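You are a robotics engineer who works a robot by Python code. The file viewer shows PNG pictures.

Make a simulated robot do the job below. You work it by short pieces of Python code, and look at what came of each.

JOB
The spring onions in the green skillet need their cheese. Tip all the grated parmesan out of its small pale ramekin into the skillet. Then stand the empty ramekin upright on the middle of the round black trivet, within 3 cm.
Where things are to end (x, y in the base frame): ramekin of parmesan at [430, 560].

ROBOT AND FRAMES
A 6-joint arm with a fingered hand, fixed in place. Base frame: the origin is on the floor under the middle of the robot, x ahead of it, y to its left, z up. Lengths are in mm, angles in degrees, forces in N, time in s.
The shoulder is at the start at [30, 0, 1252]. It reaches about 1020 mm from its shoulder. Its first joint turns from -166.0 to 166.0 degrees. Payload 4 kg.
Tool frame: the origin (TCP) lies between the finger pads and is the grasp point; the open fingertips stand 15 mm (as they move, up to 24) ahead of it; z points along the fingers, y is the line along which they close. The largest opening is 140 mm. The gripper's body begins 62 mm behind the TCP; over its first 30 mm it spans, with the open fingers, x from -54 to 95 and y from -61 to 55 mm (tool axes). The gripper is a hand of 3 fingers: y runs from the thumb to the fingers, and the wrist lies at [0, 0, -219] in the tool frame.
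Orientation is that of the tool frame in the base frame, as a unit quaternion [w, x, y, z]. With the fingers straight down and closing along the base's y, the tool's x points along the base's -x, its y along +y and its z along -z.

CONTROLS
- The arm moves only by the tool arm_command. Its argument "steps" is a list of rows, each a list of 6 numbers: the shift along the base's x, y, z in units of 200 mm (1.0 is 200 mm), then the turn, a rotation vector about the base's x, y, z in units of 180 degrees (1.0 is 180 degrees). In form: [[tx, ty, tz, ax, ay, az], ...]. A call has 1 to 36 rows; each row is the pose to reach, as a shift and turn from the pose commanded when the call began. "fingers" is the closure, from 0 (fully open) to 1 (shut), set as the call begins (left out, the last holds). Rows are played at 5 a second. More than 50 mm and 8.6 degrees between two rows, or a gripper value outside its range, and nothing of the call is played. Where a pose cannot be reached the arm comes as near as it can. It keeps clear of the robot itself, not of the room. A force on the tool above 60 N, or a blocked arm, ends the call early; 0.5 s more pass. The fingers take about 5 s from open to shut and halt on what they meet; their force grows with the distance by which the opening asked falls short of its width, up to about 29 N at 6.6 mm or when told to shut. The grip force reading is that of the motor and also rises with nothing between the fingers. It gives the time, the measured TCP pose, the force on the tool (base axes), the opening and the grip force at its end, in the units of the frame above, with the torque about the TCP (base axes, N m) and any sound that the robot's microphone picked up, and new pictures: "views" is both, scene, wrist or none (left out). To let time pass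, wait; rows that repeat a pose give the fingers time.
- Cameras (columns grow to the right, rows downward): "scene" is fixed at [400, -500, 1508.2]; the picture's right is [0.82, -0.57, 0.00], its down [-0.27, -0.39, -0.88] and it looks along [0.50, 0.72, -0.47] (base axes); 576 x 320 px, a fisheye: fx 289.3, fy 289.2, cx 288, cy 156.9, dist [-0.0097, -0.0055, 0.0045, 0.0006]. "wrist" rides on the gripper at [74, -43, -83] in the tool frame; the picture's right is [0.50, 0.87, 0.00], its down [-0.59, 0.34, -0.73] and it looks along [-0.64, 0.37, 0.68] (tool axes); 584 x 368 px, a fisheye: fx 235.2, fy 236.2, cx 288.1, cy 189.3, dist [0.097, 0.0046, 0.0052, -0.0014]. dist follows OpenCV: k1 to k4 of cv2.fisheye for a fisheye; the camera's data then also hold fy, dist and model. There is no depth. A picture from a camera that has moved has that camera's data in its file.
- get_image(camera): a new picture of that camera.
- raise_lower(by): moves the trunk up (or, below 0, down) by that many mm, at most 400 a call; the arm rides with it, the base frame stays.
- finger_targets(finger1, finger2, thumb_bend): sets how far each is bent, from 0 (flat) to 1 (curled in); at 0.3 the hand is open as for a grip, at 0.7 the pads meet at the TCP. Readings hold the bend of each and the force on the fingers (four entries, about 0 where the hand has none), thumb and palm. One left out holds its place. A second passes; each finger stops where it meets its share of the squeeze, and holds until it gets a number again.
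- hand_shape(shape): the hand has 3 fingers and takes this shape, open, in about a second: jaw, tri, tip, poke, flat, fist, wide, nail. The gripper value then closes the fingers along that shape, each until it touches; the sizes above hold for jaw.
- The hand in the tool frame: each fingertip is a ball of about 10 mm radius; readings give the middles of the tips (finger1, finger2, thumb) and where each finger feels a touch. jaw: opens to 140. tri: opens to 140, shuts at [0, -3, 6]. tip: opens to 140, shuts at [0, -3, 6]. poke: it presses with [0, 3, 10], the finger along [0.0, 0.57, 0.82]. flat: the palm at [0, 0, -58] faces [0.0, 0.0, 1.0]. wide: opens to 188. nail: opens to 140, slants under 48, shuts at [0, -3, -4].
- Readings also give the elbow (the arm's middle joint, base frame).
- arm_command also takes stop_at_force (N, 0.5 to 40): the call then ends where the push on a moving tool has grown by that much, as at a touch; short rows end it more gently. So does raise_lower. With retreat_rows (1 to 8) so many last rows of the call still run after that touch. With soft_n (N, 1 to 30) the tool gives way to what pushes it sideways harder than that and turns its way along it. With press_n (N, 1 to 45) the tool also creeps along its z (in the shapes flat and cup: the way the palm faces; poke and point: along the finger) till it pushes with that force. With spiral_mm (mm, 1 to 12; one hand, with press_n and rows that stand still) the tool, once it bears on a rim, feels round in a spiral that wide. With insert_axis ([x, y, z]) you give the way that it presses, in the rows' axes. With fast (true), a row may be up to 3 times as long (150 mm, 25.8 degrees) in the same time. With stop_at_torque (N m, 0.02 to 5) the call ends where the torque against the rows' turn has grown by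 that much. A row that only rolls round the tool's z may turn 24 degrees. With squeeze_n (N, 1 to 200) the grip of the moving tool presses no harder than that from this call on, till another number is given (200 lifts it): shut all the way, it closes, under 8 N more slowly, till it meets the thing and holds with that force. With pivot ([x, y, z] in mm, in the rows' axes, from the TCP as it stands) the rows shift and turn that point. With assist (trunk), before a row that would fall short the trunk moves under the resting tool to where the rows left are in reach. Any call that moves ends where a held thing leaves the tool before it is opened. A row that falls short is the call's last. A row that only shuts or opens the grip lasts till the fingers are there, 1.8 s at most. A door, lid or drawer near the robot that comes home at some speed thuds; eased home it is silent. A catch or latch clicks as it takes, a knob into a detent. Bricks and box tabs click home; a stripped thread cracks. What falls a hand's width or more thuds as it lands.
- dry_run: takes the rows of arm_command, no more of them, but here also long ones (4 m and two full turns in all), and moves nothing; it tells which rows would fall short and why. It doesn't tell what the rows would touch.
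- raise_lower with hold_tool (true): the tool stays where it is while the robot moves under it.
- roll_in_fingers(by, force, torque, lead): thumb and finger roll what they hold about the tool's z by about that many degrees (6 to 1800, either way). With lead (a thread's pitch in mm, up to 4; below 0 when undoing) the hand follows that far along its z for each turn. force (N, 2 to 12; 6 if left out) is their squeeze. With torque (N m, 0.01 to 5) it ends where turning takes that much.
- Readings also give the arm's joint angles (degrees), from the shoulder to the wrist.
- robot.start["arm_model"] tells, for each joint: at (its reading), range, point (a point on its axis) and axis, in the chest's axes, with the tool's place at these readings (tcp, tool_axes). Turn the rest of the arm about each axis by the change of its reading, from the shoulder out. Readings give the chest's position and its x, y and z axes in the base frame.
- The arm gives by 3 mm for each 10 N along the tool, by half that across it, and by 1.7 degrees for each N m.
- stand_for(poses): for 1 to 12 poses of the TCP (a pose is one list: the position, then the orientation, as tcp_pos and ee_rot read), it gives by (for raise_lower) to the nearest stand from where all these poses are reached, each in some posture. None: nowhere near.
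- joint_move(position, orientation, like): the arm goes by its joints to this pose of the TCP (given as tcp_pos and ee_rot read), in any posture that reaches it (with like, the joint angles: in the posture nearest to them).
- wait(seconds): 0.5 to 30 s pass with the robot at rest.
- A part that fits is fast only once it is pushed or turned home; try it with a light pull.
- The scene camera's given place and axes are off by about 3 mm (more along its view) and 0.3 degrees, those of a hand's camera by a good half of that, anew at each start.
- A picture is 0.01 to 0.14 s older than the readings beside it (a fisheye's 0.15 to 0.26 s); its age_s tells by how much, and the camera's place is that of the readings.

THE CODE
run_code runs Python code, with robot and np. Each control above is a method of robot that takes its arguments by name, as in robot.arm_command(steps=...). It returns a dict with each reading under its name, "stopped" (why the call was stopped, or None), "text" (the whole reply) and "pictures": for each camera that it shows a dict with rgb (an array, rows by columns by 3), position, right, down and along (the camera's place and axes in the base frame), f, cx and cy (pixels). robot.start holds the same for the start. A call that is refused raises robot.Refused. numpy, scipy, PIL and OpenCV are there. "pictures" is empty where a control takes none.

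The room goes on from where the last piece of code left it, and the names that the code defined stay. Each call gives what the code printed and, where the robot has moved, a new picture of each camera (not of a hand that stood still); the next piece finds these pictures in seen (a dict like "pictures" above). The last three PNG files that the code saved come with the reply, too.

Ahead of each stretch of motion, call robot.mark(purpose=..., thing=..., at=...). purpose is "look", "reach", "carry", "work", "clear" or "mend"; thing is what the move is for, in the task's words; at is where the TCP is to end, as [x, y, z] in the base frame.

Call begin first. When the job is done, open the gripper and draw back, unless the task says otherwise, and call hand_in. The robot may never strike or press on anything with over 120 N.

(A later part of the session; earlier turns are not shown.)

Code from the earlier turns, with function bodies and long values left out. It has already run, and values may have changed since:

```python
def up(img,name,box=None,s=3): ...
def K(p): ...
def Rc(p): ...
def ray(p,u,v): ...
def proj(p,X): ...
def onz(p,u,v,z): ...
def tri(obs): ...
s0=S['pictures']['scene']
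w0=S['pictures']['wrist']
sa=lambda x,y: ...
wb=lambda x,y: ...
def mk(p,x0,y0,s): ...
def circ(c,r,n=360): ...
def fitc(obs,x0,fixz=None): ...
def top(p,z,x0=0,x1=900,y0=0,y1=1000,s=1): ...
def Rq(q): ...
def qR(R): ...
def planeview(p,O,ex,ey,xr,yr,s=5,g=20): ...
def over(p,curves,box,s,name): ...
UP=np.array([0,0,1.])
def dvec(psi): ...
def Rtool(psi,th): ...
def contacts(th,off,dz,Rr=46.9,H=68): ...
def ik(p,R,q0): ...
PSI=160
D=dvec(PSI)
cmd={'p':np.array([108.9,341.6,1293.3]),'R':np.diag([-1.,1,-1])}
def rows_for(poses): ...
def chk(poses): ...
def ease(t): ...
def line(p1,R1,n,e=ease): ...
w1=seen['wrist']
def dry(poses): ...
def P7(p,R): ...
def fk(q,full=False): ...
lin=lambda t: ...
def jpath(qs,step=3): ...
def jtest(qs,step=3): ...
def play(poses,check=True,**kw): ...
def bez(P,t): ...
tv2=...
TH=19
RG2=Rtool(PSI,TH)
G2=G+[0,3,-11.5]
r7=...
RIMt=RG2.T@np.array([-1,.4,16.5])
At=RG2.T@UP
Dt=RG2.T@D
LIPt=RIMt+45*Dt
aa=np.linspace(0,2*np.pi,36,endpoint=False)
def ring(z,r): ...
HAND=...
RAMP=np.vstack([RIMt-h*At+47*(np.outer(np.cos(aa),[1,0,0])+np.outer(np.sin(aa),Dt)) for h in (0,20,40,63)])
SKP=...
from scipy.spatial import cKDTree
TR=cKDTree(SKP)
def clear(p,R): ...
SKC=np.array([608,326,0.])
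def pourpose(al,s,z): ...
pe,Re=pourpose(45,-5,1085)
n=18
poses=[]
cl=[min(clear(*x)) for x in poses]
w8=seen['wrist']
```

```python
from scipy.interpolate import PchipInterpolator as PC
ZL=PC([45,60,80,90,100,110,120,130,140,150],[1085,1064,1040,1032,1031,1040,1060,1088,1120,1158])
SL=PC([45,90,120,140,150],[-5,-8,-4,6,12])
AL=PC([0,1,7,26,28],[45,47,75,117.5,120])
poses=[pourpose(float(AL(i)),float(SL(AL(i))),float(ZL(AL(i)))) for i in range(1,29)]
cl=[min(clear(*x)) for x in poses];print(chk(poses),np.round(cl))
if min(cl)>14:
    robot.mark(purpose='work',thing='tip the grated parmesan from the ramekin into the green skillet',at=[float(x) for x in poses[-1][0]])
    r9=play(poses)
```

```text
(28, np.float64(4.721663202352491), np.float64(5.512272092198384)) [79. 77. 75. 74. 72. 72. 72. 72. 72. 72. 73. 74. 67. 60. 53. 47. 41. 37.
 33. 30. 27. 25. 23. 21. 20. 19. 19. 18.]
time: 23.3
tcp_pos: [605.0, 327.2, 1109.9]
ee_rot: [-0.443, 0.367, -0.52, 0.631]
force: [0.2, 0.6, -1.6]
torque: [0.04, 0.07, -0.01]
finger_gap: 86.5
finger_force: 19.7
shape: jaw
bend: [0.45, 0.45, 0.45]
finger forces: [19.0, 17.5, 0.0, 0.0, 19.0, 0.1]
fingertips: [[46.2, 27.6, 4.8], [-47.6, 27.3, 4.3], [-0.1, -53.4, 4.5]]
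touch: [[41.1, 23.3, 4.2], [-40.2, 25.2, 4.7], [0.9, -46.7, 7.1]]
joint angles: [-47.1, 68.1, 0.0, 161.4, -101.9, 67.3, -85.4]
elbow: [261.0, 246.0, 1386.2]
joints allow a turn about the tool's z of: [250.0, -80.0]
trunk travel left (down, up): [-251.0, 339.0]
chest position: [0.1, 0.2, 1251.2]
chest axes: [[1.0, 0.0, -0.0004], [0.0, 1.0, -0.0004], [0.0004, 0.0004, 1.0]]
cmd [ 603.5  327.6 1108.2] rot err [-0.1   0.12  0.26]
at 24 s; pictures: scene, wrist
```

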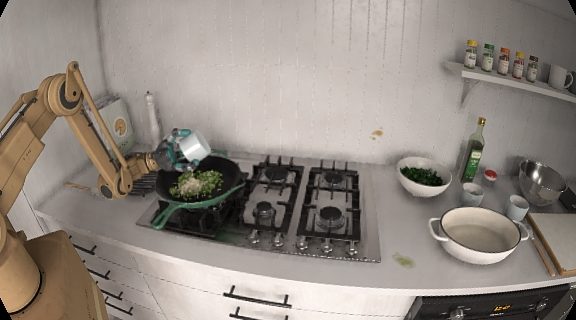

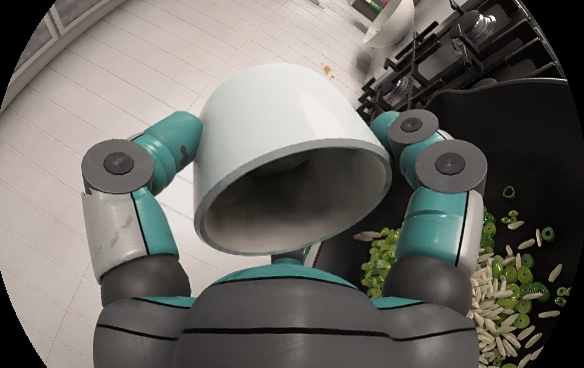

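```python
w9=seen['wrist'];s9=seen['scene']
def gam(im,g=.5): return (255*(im/255.)**g).astype(np.uint8)
up(gam(w9['rgb']),'a.png',(180,110,420,280),6)
up(s9['rgb'],'b.png',(80,110,280,250),7)
R=Rq(r9['ee_rot']);p=np.array(r9['tcp_pos'])
low=np.array([RIMt+43*Dt-h*At for h in range(0,58,2)])@R.T+p
flo=(RIMt-57*At+38*(np.outer(np.cos(aa),[1,0,0])+np.outer(np.sin(aa),Dt)))@R.T+p
rr=(RIMt+47*(np.outer(np.cos(aa),[1,0,0])+np.outer(np.sin(aa),Dt)))@R.T+p
over(w9,[low,flo,rr],(180,50,420,280),4,'c.png')
```

```text
at 24 s; pictures: a.png, b.png, c.png
```

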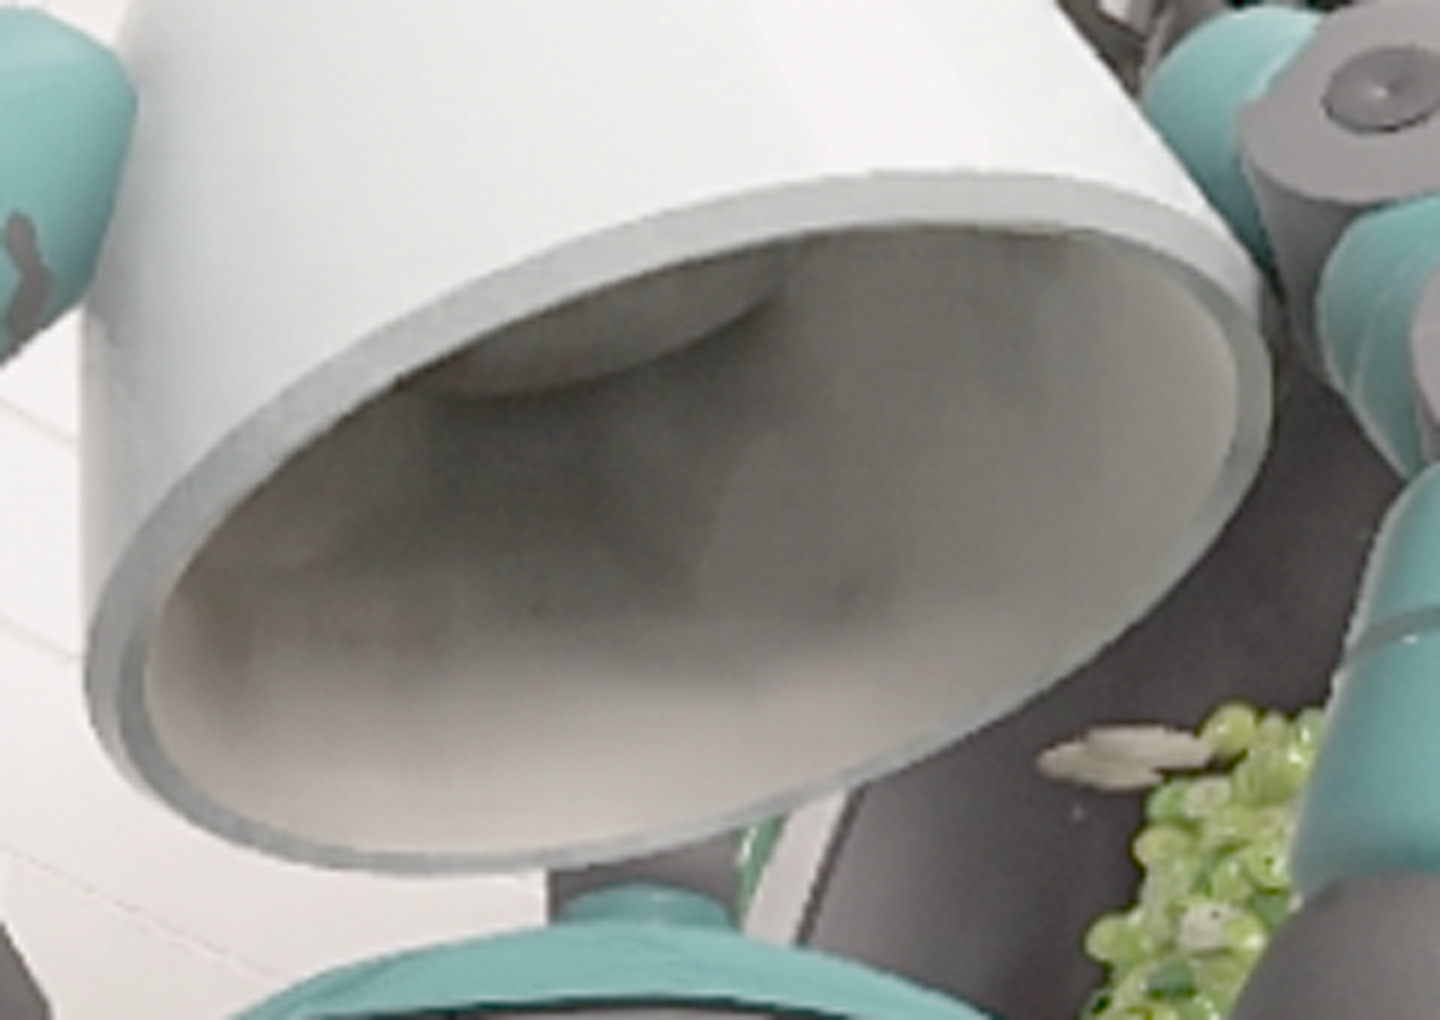

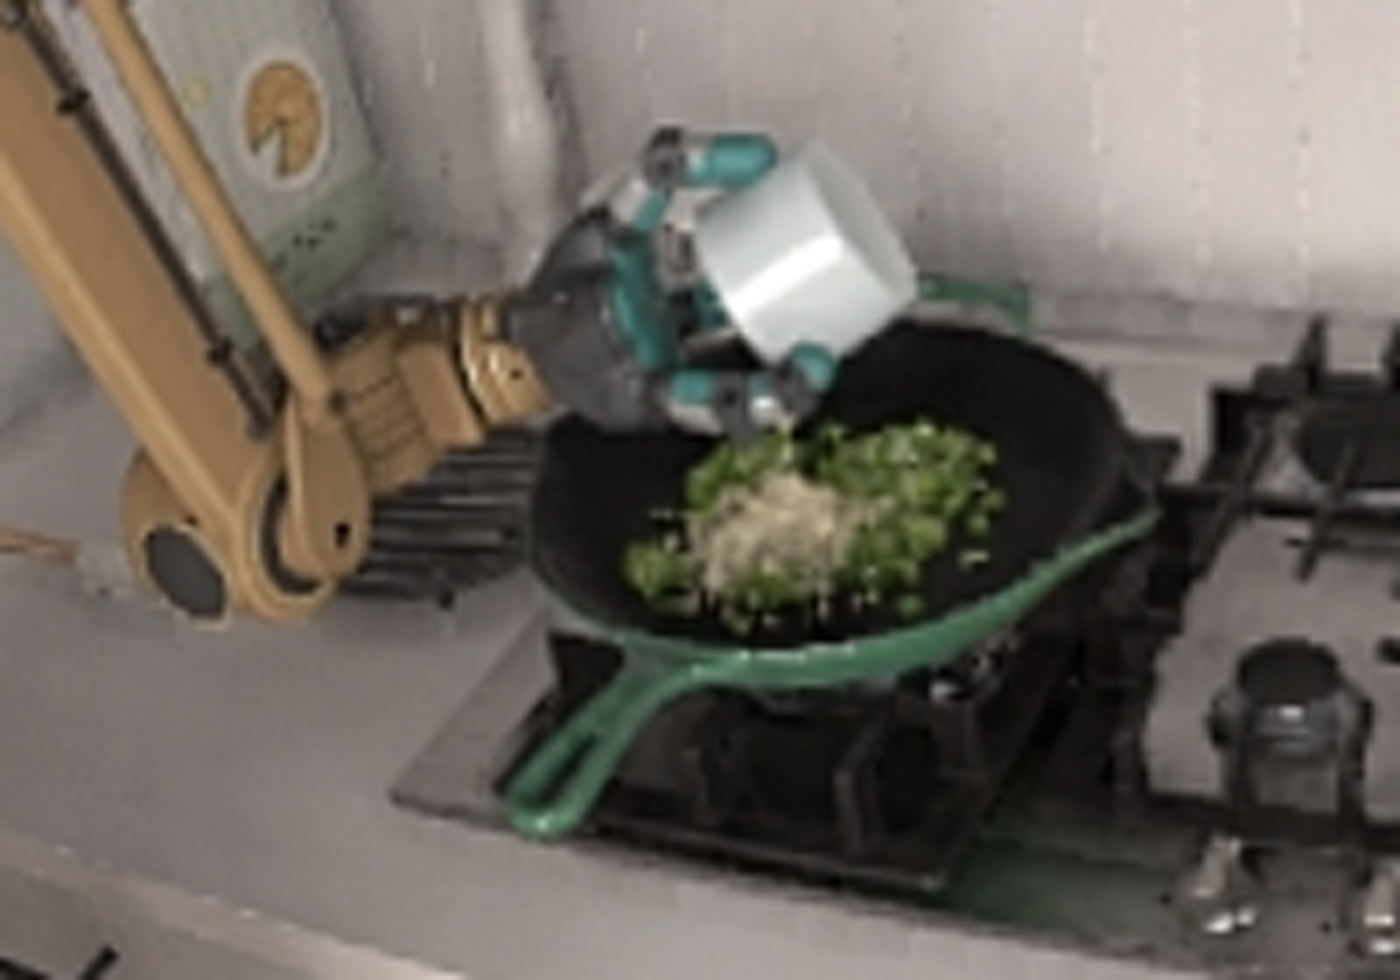

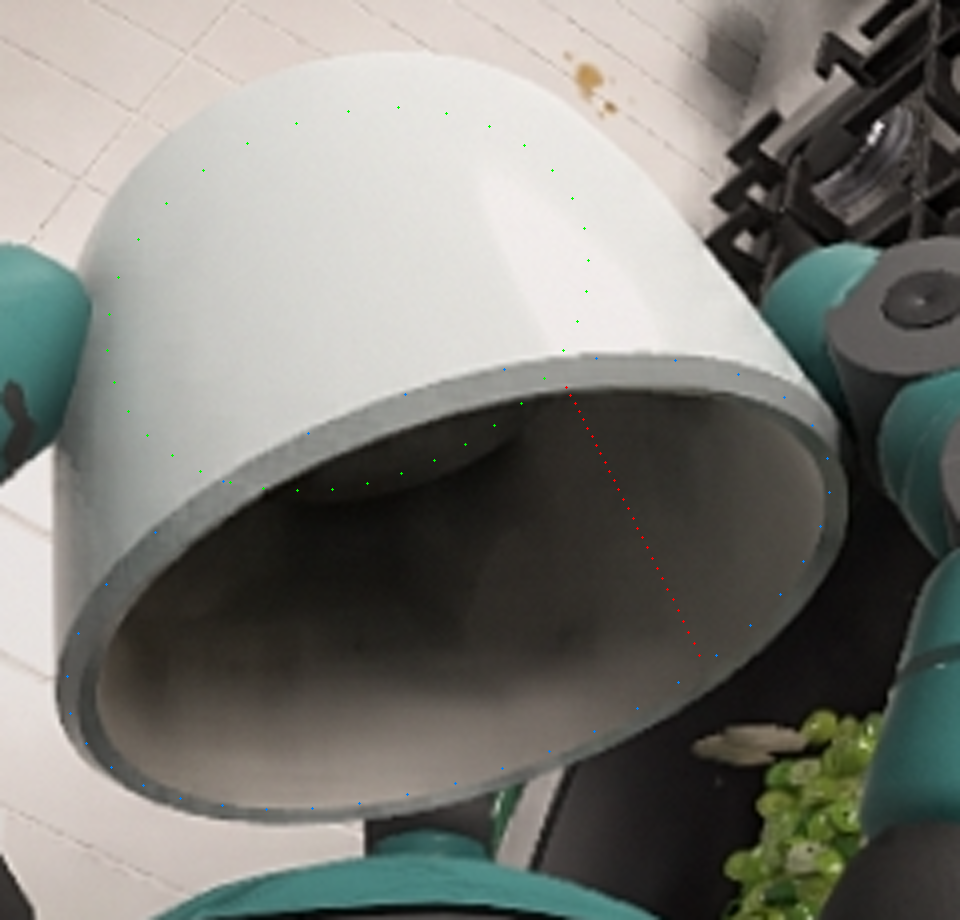

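```python
print('spout',tri([sa(637,508),wb(532,728)]),onz(*wb(532,728),1005))
rs=np.random.RandomState(0).randn(200,3);rs/=np.linalg.norm(rs,axis=1)[:,None]
HAND=np.vstack([HAND,np.array([76,-44,-88])+24*rs]+[ring(6,11)+80*dvec(az) for az in (30,150,270)])
TV=np.array([430.5,558.5,0])
for psi in (160,145,130,115,100): print(psi,np.round(clear(TV+[0,0,960],Rtool(psi,TH))),np.round(ik(TV+[0,0,960],Rtool(psi,TH),[-48,70,0,126,21,98,-110])[0]))
PS2=120;n=24;p0c=cmd['p'].copy();pe=TV+[0,0,982]
def trap(t,a=.18):
    t=np.clip(t,0,1);v=1/(1-a)
    return v*t*t/(2*a) if t<a else (1-v*(1-t)**2/(2*a) if t>1-a else v*(t-a/2))
poses=[]
for i in range(1,n+1):
    al=120*(1-trap(i/19));ps=PSI+(PS2-PSI)*ease(np.clip((i-5)/16,0,1))
    poses.append((bez([p0c,p0c+[-10,10,10],TV+[0,0,1150],pe],ease(np.clip((i-2)/(n-2),0,1))),Rtool(ps,TH-al)))
print(chk(poses),np.round([min(clear(*x)) for x in poses]));print(dry(poses))
```

```text
spout (array([ 484.12065005,  435.76303027, 1010.67586831]), [array([-0.1,  0.6]), array([0.1, 0.8])]) [ 488.1998014   436.40411821 1005.        ]
160 [ 9. 88.] [ -49.   71.    0.  128.   18.   97. -110.]
145 [23. 88.] [-48.  68.   0. 131.  19.  92. -96.]
130 [48. 89.] [-48.  66.   0. 134.  19.  87. -82.]
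115 [49. 88.] [-49.  64.   0. 137.  17.  82. -67.]
100 [50. 89.] [-50.  62.   0. 139.  15.  78. -52.]
(24, np.float64(29.099109704278767), np.float64(8.556812742536179)) [21. 31. 47. 66. 77. 82. 79. 75. 71. 72. 66. 43. 40. 47. 52. 43. 36. 29.
 34. 42. 42. 45. 47. 47.]
every row is in reach
fingertips at the last pose, as now bent (base frame): [[376.0, 557.0, 987.0], [458.0, 604.0, 987.0], [455.0, 515.0, 961.0]]
at 24 s; pictures: scene, wrist
```

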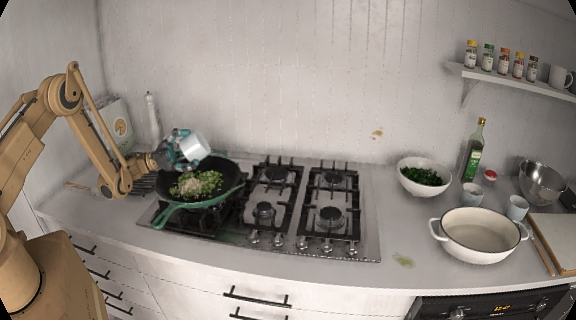

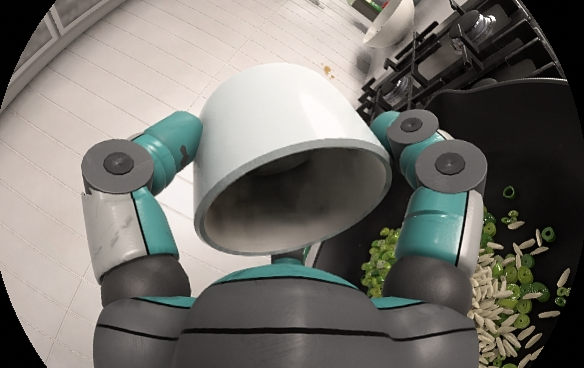

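```python
n=26;poses=[]
for i in range(1,n+1):
    al=120*(1-trap(i/20));ps=PSI+(PS2-PSI)*ease(np.clip((i-5)/16,0,1))
    poses.append((bez([p0c,p0c+[-10,10,10],TV+[0,0,1175],pe],ease(np.clip((i-2)/(n-2),0,1))),Rtool(ps,TH-al)))
cl=[min(clear(*x)) for x in poses];print(chk(poses),np.round(cl))
if min(cl)>18 and chk(poses)[2]<8.5:
    robot.mark(purpose='carry',thing='empty ramekin to the round black trivet',at=[430.5,558.5,962.])
    r10=play(poses)
```

```text
(26, np.float64(26.50658408848551), np.float64(8.212005648013665)) [21. 30. 44. 64. 74. 83. 81. 78. 76. 75. 79. 65. 49. 51. 57. 64. 54. 49.
 36. 31. 36. 43. 42. 45. 47. 47.]
time: 29.8
tcp_pos: [430.8, 558.1, 983.8]
ee_rot: [-0.041, -0.255, 0.953, 0.158]
force: [0.0, 0.2, -1.9]
torque: [-0.02, -0.01, 0.02]
finger_gap: 86.5
finger_force: 19.9
shape: jaw
bend: [0.45, 0.45, 0.45]
finger forces: [19.1, 17.9, 0.1, 0.1, 19.9, 0.0]
fingertips: [[46.2, 27.6, 4.8], [-47.6, 27.3, 4.3], [-0.1, -53.4, 4.5]]
touch: [[41.4, 24.7, 4.2], [-40.6, 25.5, 4.1], [1.5, -47.8, 6.7]]
joint angles: [-48.8, 61.4, 0.0, 134.4, 17.8, 83.9, -72.2]
elbow: [243.7, 238.3, 1423.9]
joints allow a turn about the tool's z of: [240.0, -100.0]
trunk travel left (down, up): [-251.0, 339.0]
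chest position: [0.0, 0.3, 1251.2]
chest axes: [[1.0, 0.0, -0.0003], [0.0, 1.0, -0.0005], [0.0003, 0.0005, 1.0]]
cmd [430.5 558.5 982. ] rot err [-0.11 -0.23 -0.06]
at 30 s; pictures: scene, wrist
```

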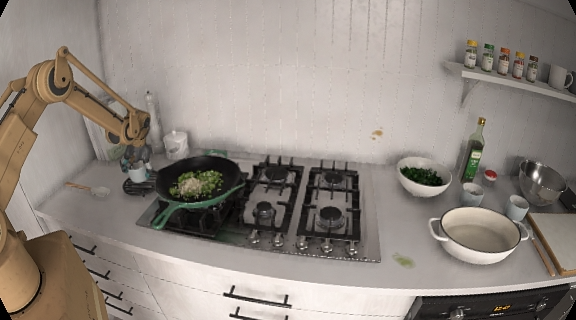

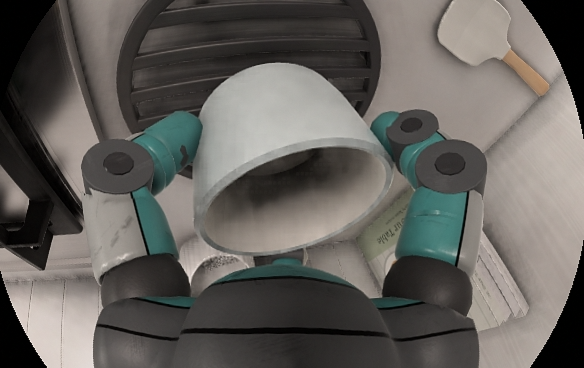

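```python
w10=seen['wrist']
tv3=[(w10,*q) for q in [(146,1),(126,35),(116.5,75),(119,105),(127,127),(364,1),(378,30),(382,58),(378,85),(368,108)]]
print(fitc(tv2+tv3,[430,560,918,90]));print(fitc(tv3,[430,560,916,90],916))
over(w10,[circ([430.5,558.5,917],90,120)],(90,0,420,200),4,'a.png')
```

```text
(array([431.9, 556.3, 917.8,  89.4]), array([-0.2,  1. ,  1.5,  1.6,  1.4,  0.5,  0.1,  0.5,  0.1,  0.3,  0.6,
        0.5,  0.2, -1.6,  1.2, -0.3, -0.6, -0.7, -0.8,  0.2,  0.1, -0.2,
       -0.7, -1.7]))
(array([431.6, 556.6, 925. ,  89.9]), array([ 0.6, -0.4, -0.4,  0.2,  0.2, -0.3,  0.1,  0.2, -0.1, -0.9]))
at 30 s; pictures: a.png
```

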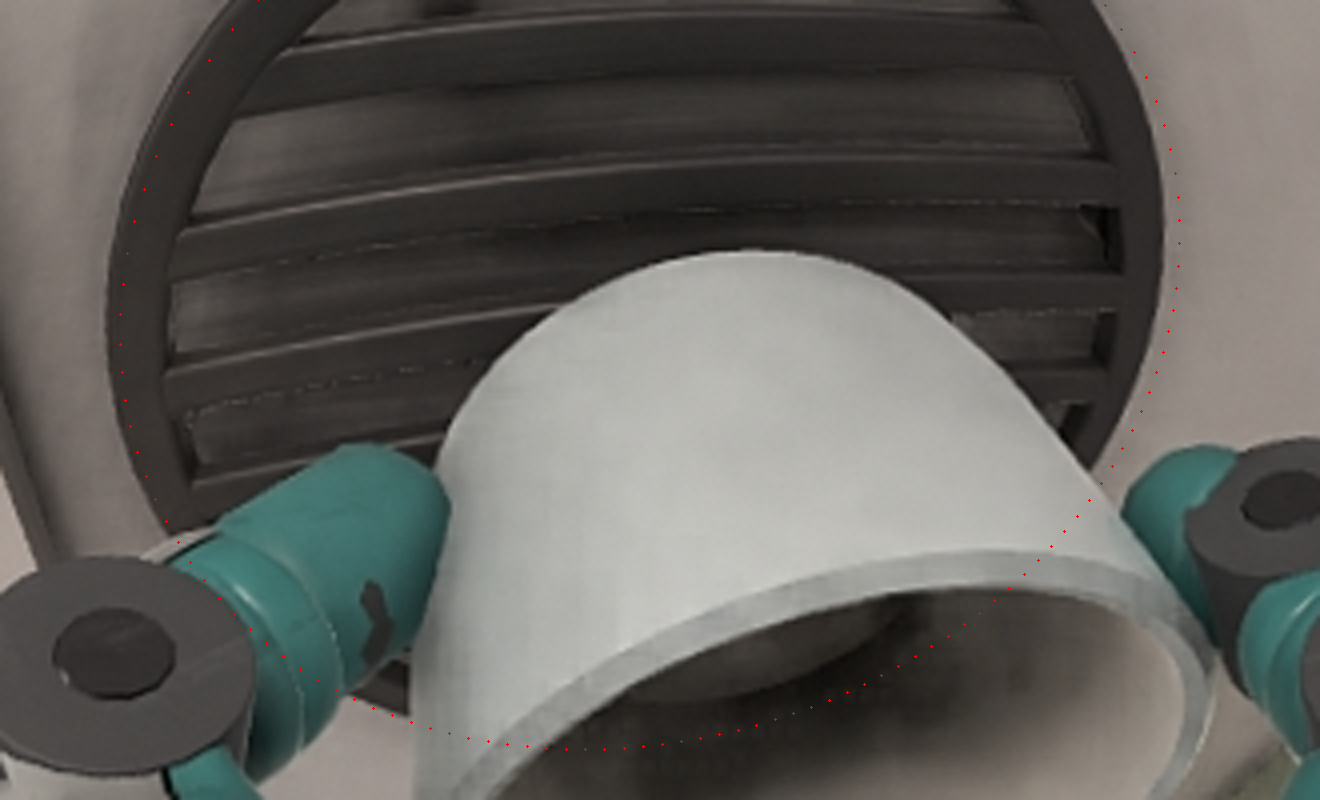

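```python
RP=Rtool(PS2,TH)
poses=[(np.array([431,558,z]),RP) for z in (978,974,971,969,967,965,963,961,959,957,955,953)]
r11=play(poses,stop_at_force=3)
```

```text
time: 32.1
tcp_pos: [431.2, 556.5, 964.0]
ee_rot: [-0.041, -0.255, 0.953, 0.158]
force: [0.4, -0.9, -0.9]
torque: [-0.02, -0.01, -0.04]
finger_gap: 86.5
finger_force: 19.5
shape: jaw
bend: [0.45, 0.45, 0.45]
finger forces: [19.4, 18.0, 0.0, 0.0, 20.1, 0.0]
fingertips: [[46.2, 27.6, 4.8], [-47.6, 27.3, 4.3], [-0.1, -53.4, 4.5]]
touch: [[41.3, 23.4, 4.4], [-39.9, 25.1, 4.3], [0.4, -46.8, 7.0]]
joint angles: [-48.7, 63.6, 0.0, 135.9, 17.7, 84.0, -72.3]
elbow: [244.5, 245.0, 1413.3]
joints allow a turn about the tool's z of: [240.0, -100.0]
trunk travel left (down, up): [-251.0, 339.0]
chest position: [0.0, 0.2, 1251.2]
chest axes: [[1.0, -0.0001, -0.0003], [0.0001, 1.0, -0.0004], [0.0003, 0.0004, 1.0]]
stopped in row 9: the force on the tool changed by as much as was asked; the commanded pose now lies on the row's line, as far along as the tool got
cmd [431.2 556.5 964. ] rot err [0. 0. 0.]
at 32 s; pictures: scene, wrist
```

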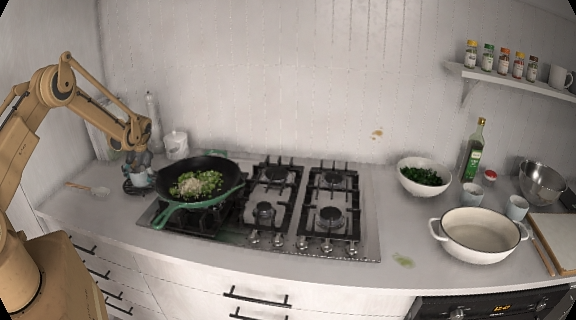

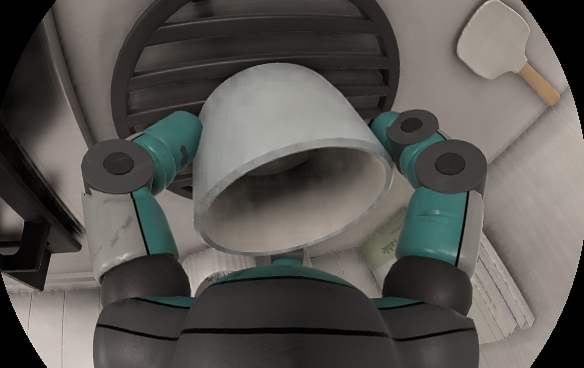

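```python
pu=cmd['p']+[0,0,220]
robot.mark(purpose='clear',thing='empty ramekin on the round black trivet',at=[float(x) for x in pu])
r12=play([(cmd['p'],cmd['R'])],fingers=0.14)
if r12['finger_gap']>112:
    r13=play(line(pu,cmd['R'],11),fingers=0.0)
```

```text
time: 33.7
tcp_pos: [431.2, 556.5, 964.5]
ee_rot: [-0.041, -0.255, 0.953, 0.158]
force: [0.5, 0.2, -0.3]
mean force: [0.2, -0.09, -0.4]
torque: [-0.03, 0.01, 0.01]
finger_gap: 120.0
finger_force: 0.1
shape: jaw
bend: [0.36, 0.36, 0.36]
finger forces: [0.1, 0.0, 0.1, 0.0, 0.0, 0.0]
fingertips: [[60.7, 35.1, 6.2], [-61.2, 34.4, 5.7], [0.6, -71.2, 4.7]]
joint angles: [-48.7, 63.5, 0.0, 135.8, 17.8, 83.9, -72.4]
elbow: [244.5, 245.0, 1413.3]
joints allow a turn about the tool's z of: [240.0, -100.0]
trunk travel left (down, up): [-251.0, 339.0]
chest position: [-0.1, 0.1, 1251.3]
chest axes: [[1.0, 0.0, -0.0002], [0.0, 1.0, -0.0003], [0.0002, 0.0003, 1.0]]
cmd [431.2 556.5 964. ] rot err [0. 0. 0.]
time: 36.4
tcp_pos: [431.2, 556.3, 1183.8]
ee_rot: [-0.041, -0.255, 0.953, 0.158]
force: [0.2, -0.9, -0.8]
torque: [0.03, 0.01, -0.01]
finger_gap: 139.1
finger_force: 0.0
shape: jaw
bend: [0.3, 0.3, 0.28]
finger forces: [0.0, 0.0, 0.0, 0.0, 0.1, 0.0]
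fingertips: [[70.8, 39.7, 6.5], [-70.2, 39.4, 6.0], [0.0, -80.3, 5.2]]
joint angles: [-48.6, 42.8, 0.0, 112.0, 17.7, 84.0, -72.4]
elbow: [190.8, 185.3, 1518.5]
joints allow a turn about the tool's z of: [240.0, -100.0]
trunk travel left (down, up): [-251.0, 339.0]
chest position: [-0.1, 0.1, 1251.2]
chest axes: [[1.0, 0.0, -0.0003], [0.0, 1.0, -0.0003], [0.0003, 0.0003, 1.0]]
cmd [ 431.2  556.5 1184. ] rot err [0. 0. 0.]
at 36 s; pictures: scene, wrist
```

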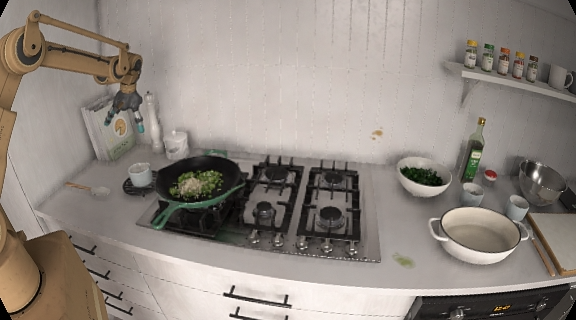

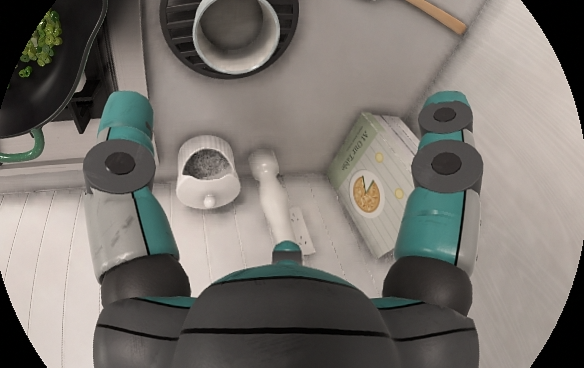

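```python
wF=seen['wrist'];sF=seen['scene']
rimF=[(wF,*q) for q in [(192.5,28),(198,52),(215,69),(237,74),(260,68),(276,50),(280,28),(272,7),(202,2)]]
tvF=[(wF,*q) for q in [(160,10),(164,38),(180,61),(205,76),(228,79),(262,70),(285,50),(297,25),(298,3)]]
print(fitc(rimF,[430,560,981,47],981));print(fitc(tvF,[430,560,917,90],917))
up(gam(wF['rgb'],.6),'a.png',(140,0,320,100),8)
a=s0['rgb'][80:260,40:300];b=sF['rgb'][80:260,40:300]
up(b,'b.png',None,5)
up(np.clip(np.abs(a.astype(int)-b)*4,0,255).astype(np.uint8),'c.png',None,5)
```

```text
(array([ 429.9,  556.6, -228.6,   48.5]), array([-0.5, -1.2, -0.5,  0.2,  1.4,  0.6, -0.5, -1.3,  1.9]))
(array([430.6, 557.9, 926. ,  89.9]), array([-0.5,  0.4,  0.2,  0.3, -0.4, -0.4, -0.2,  0.4,  0.1]))
at 36 s; pictures: a.png, b.png, c.png
```

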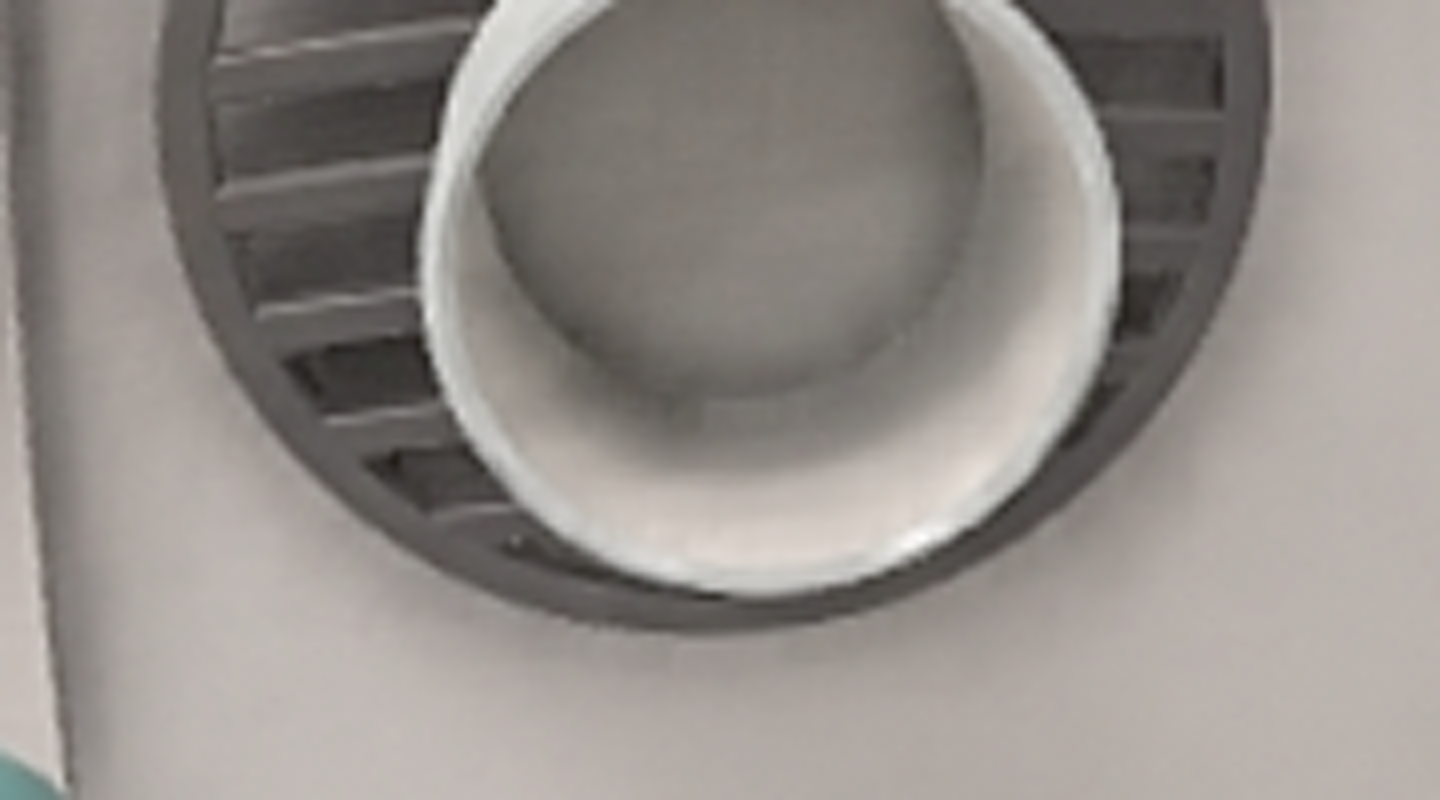

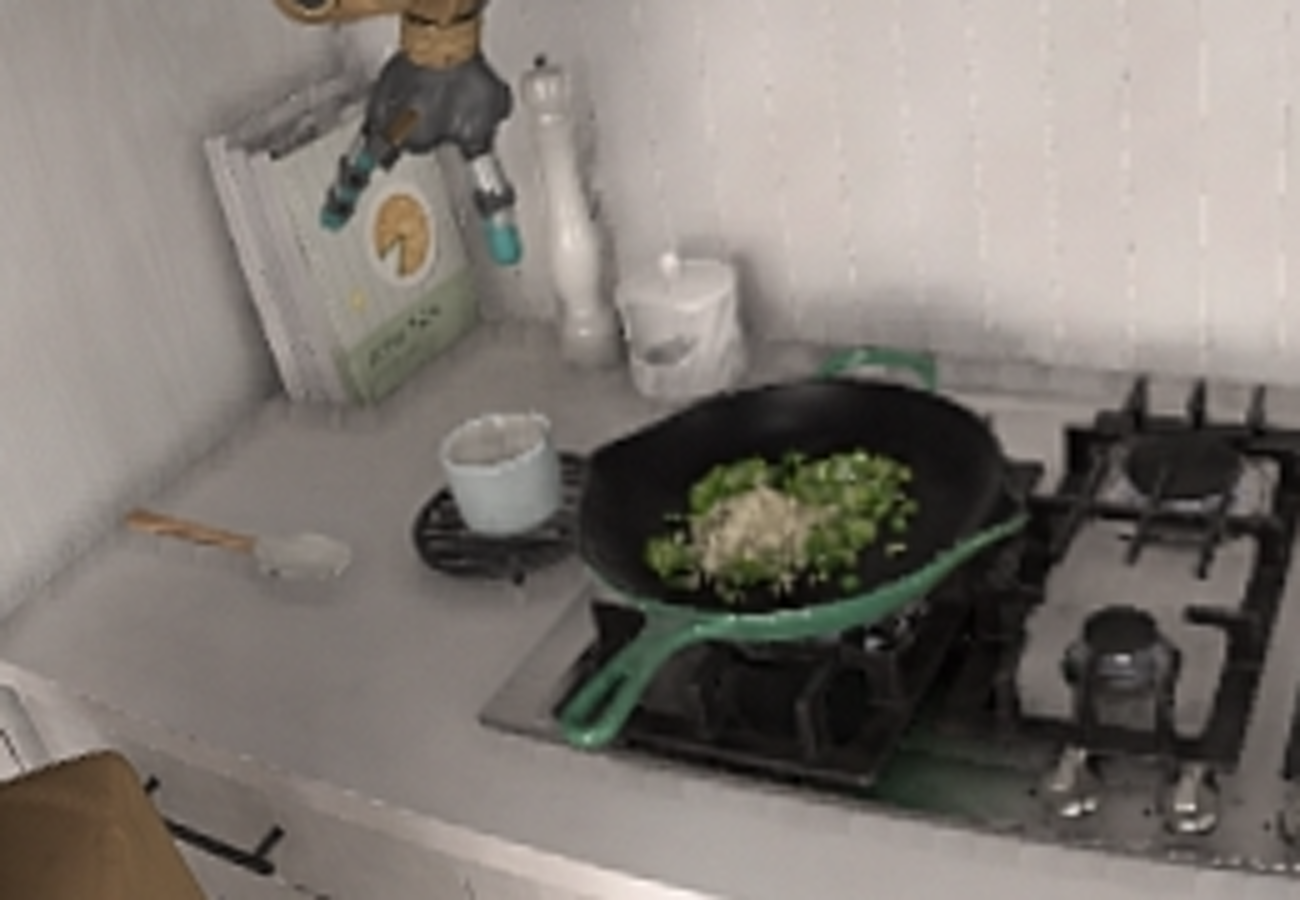

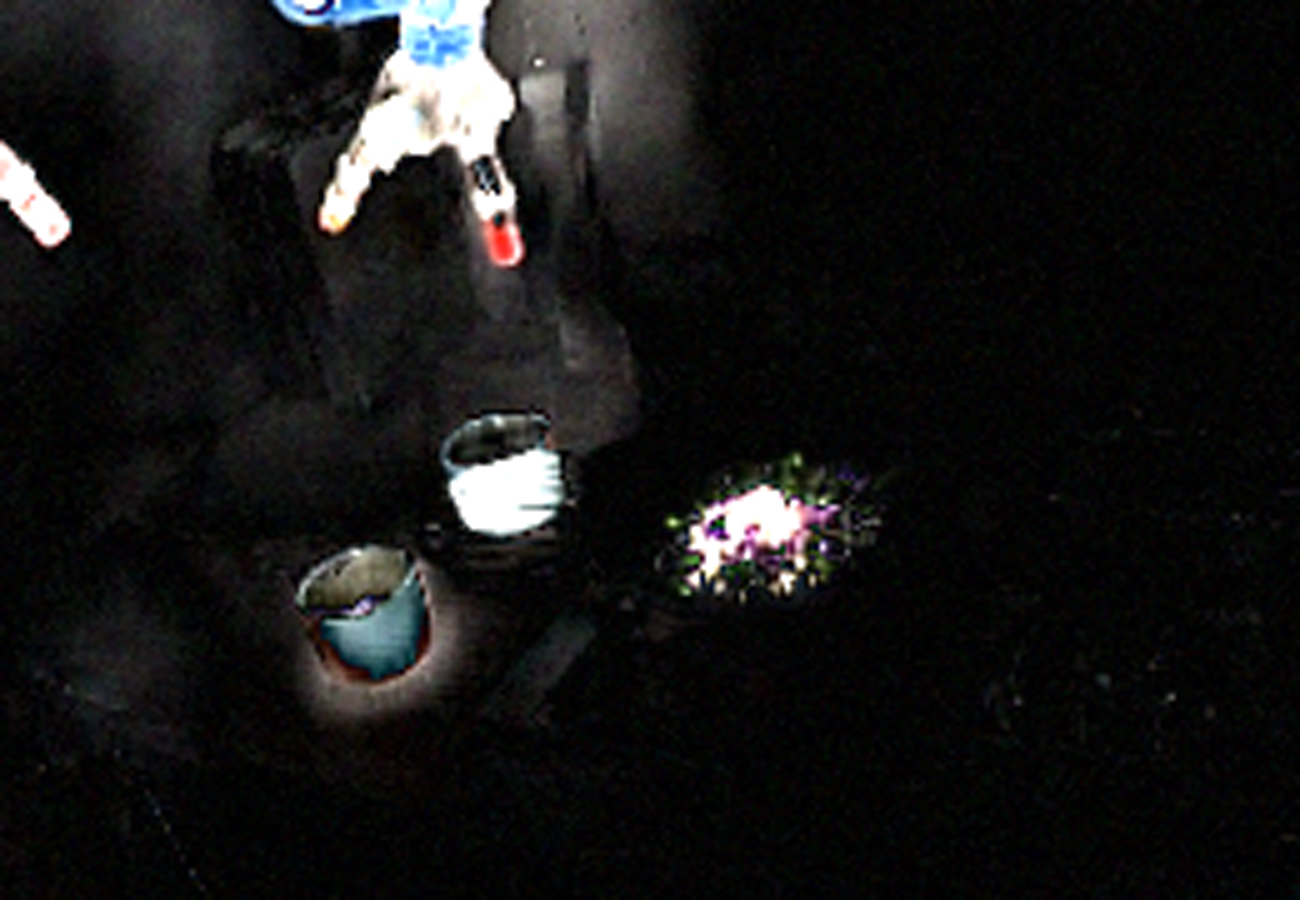

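Request:
hand_in()

```text
Handed in.
```

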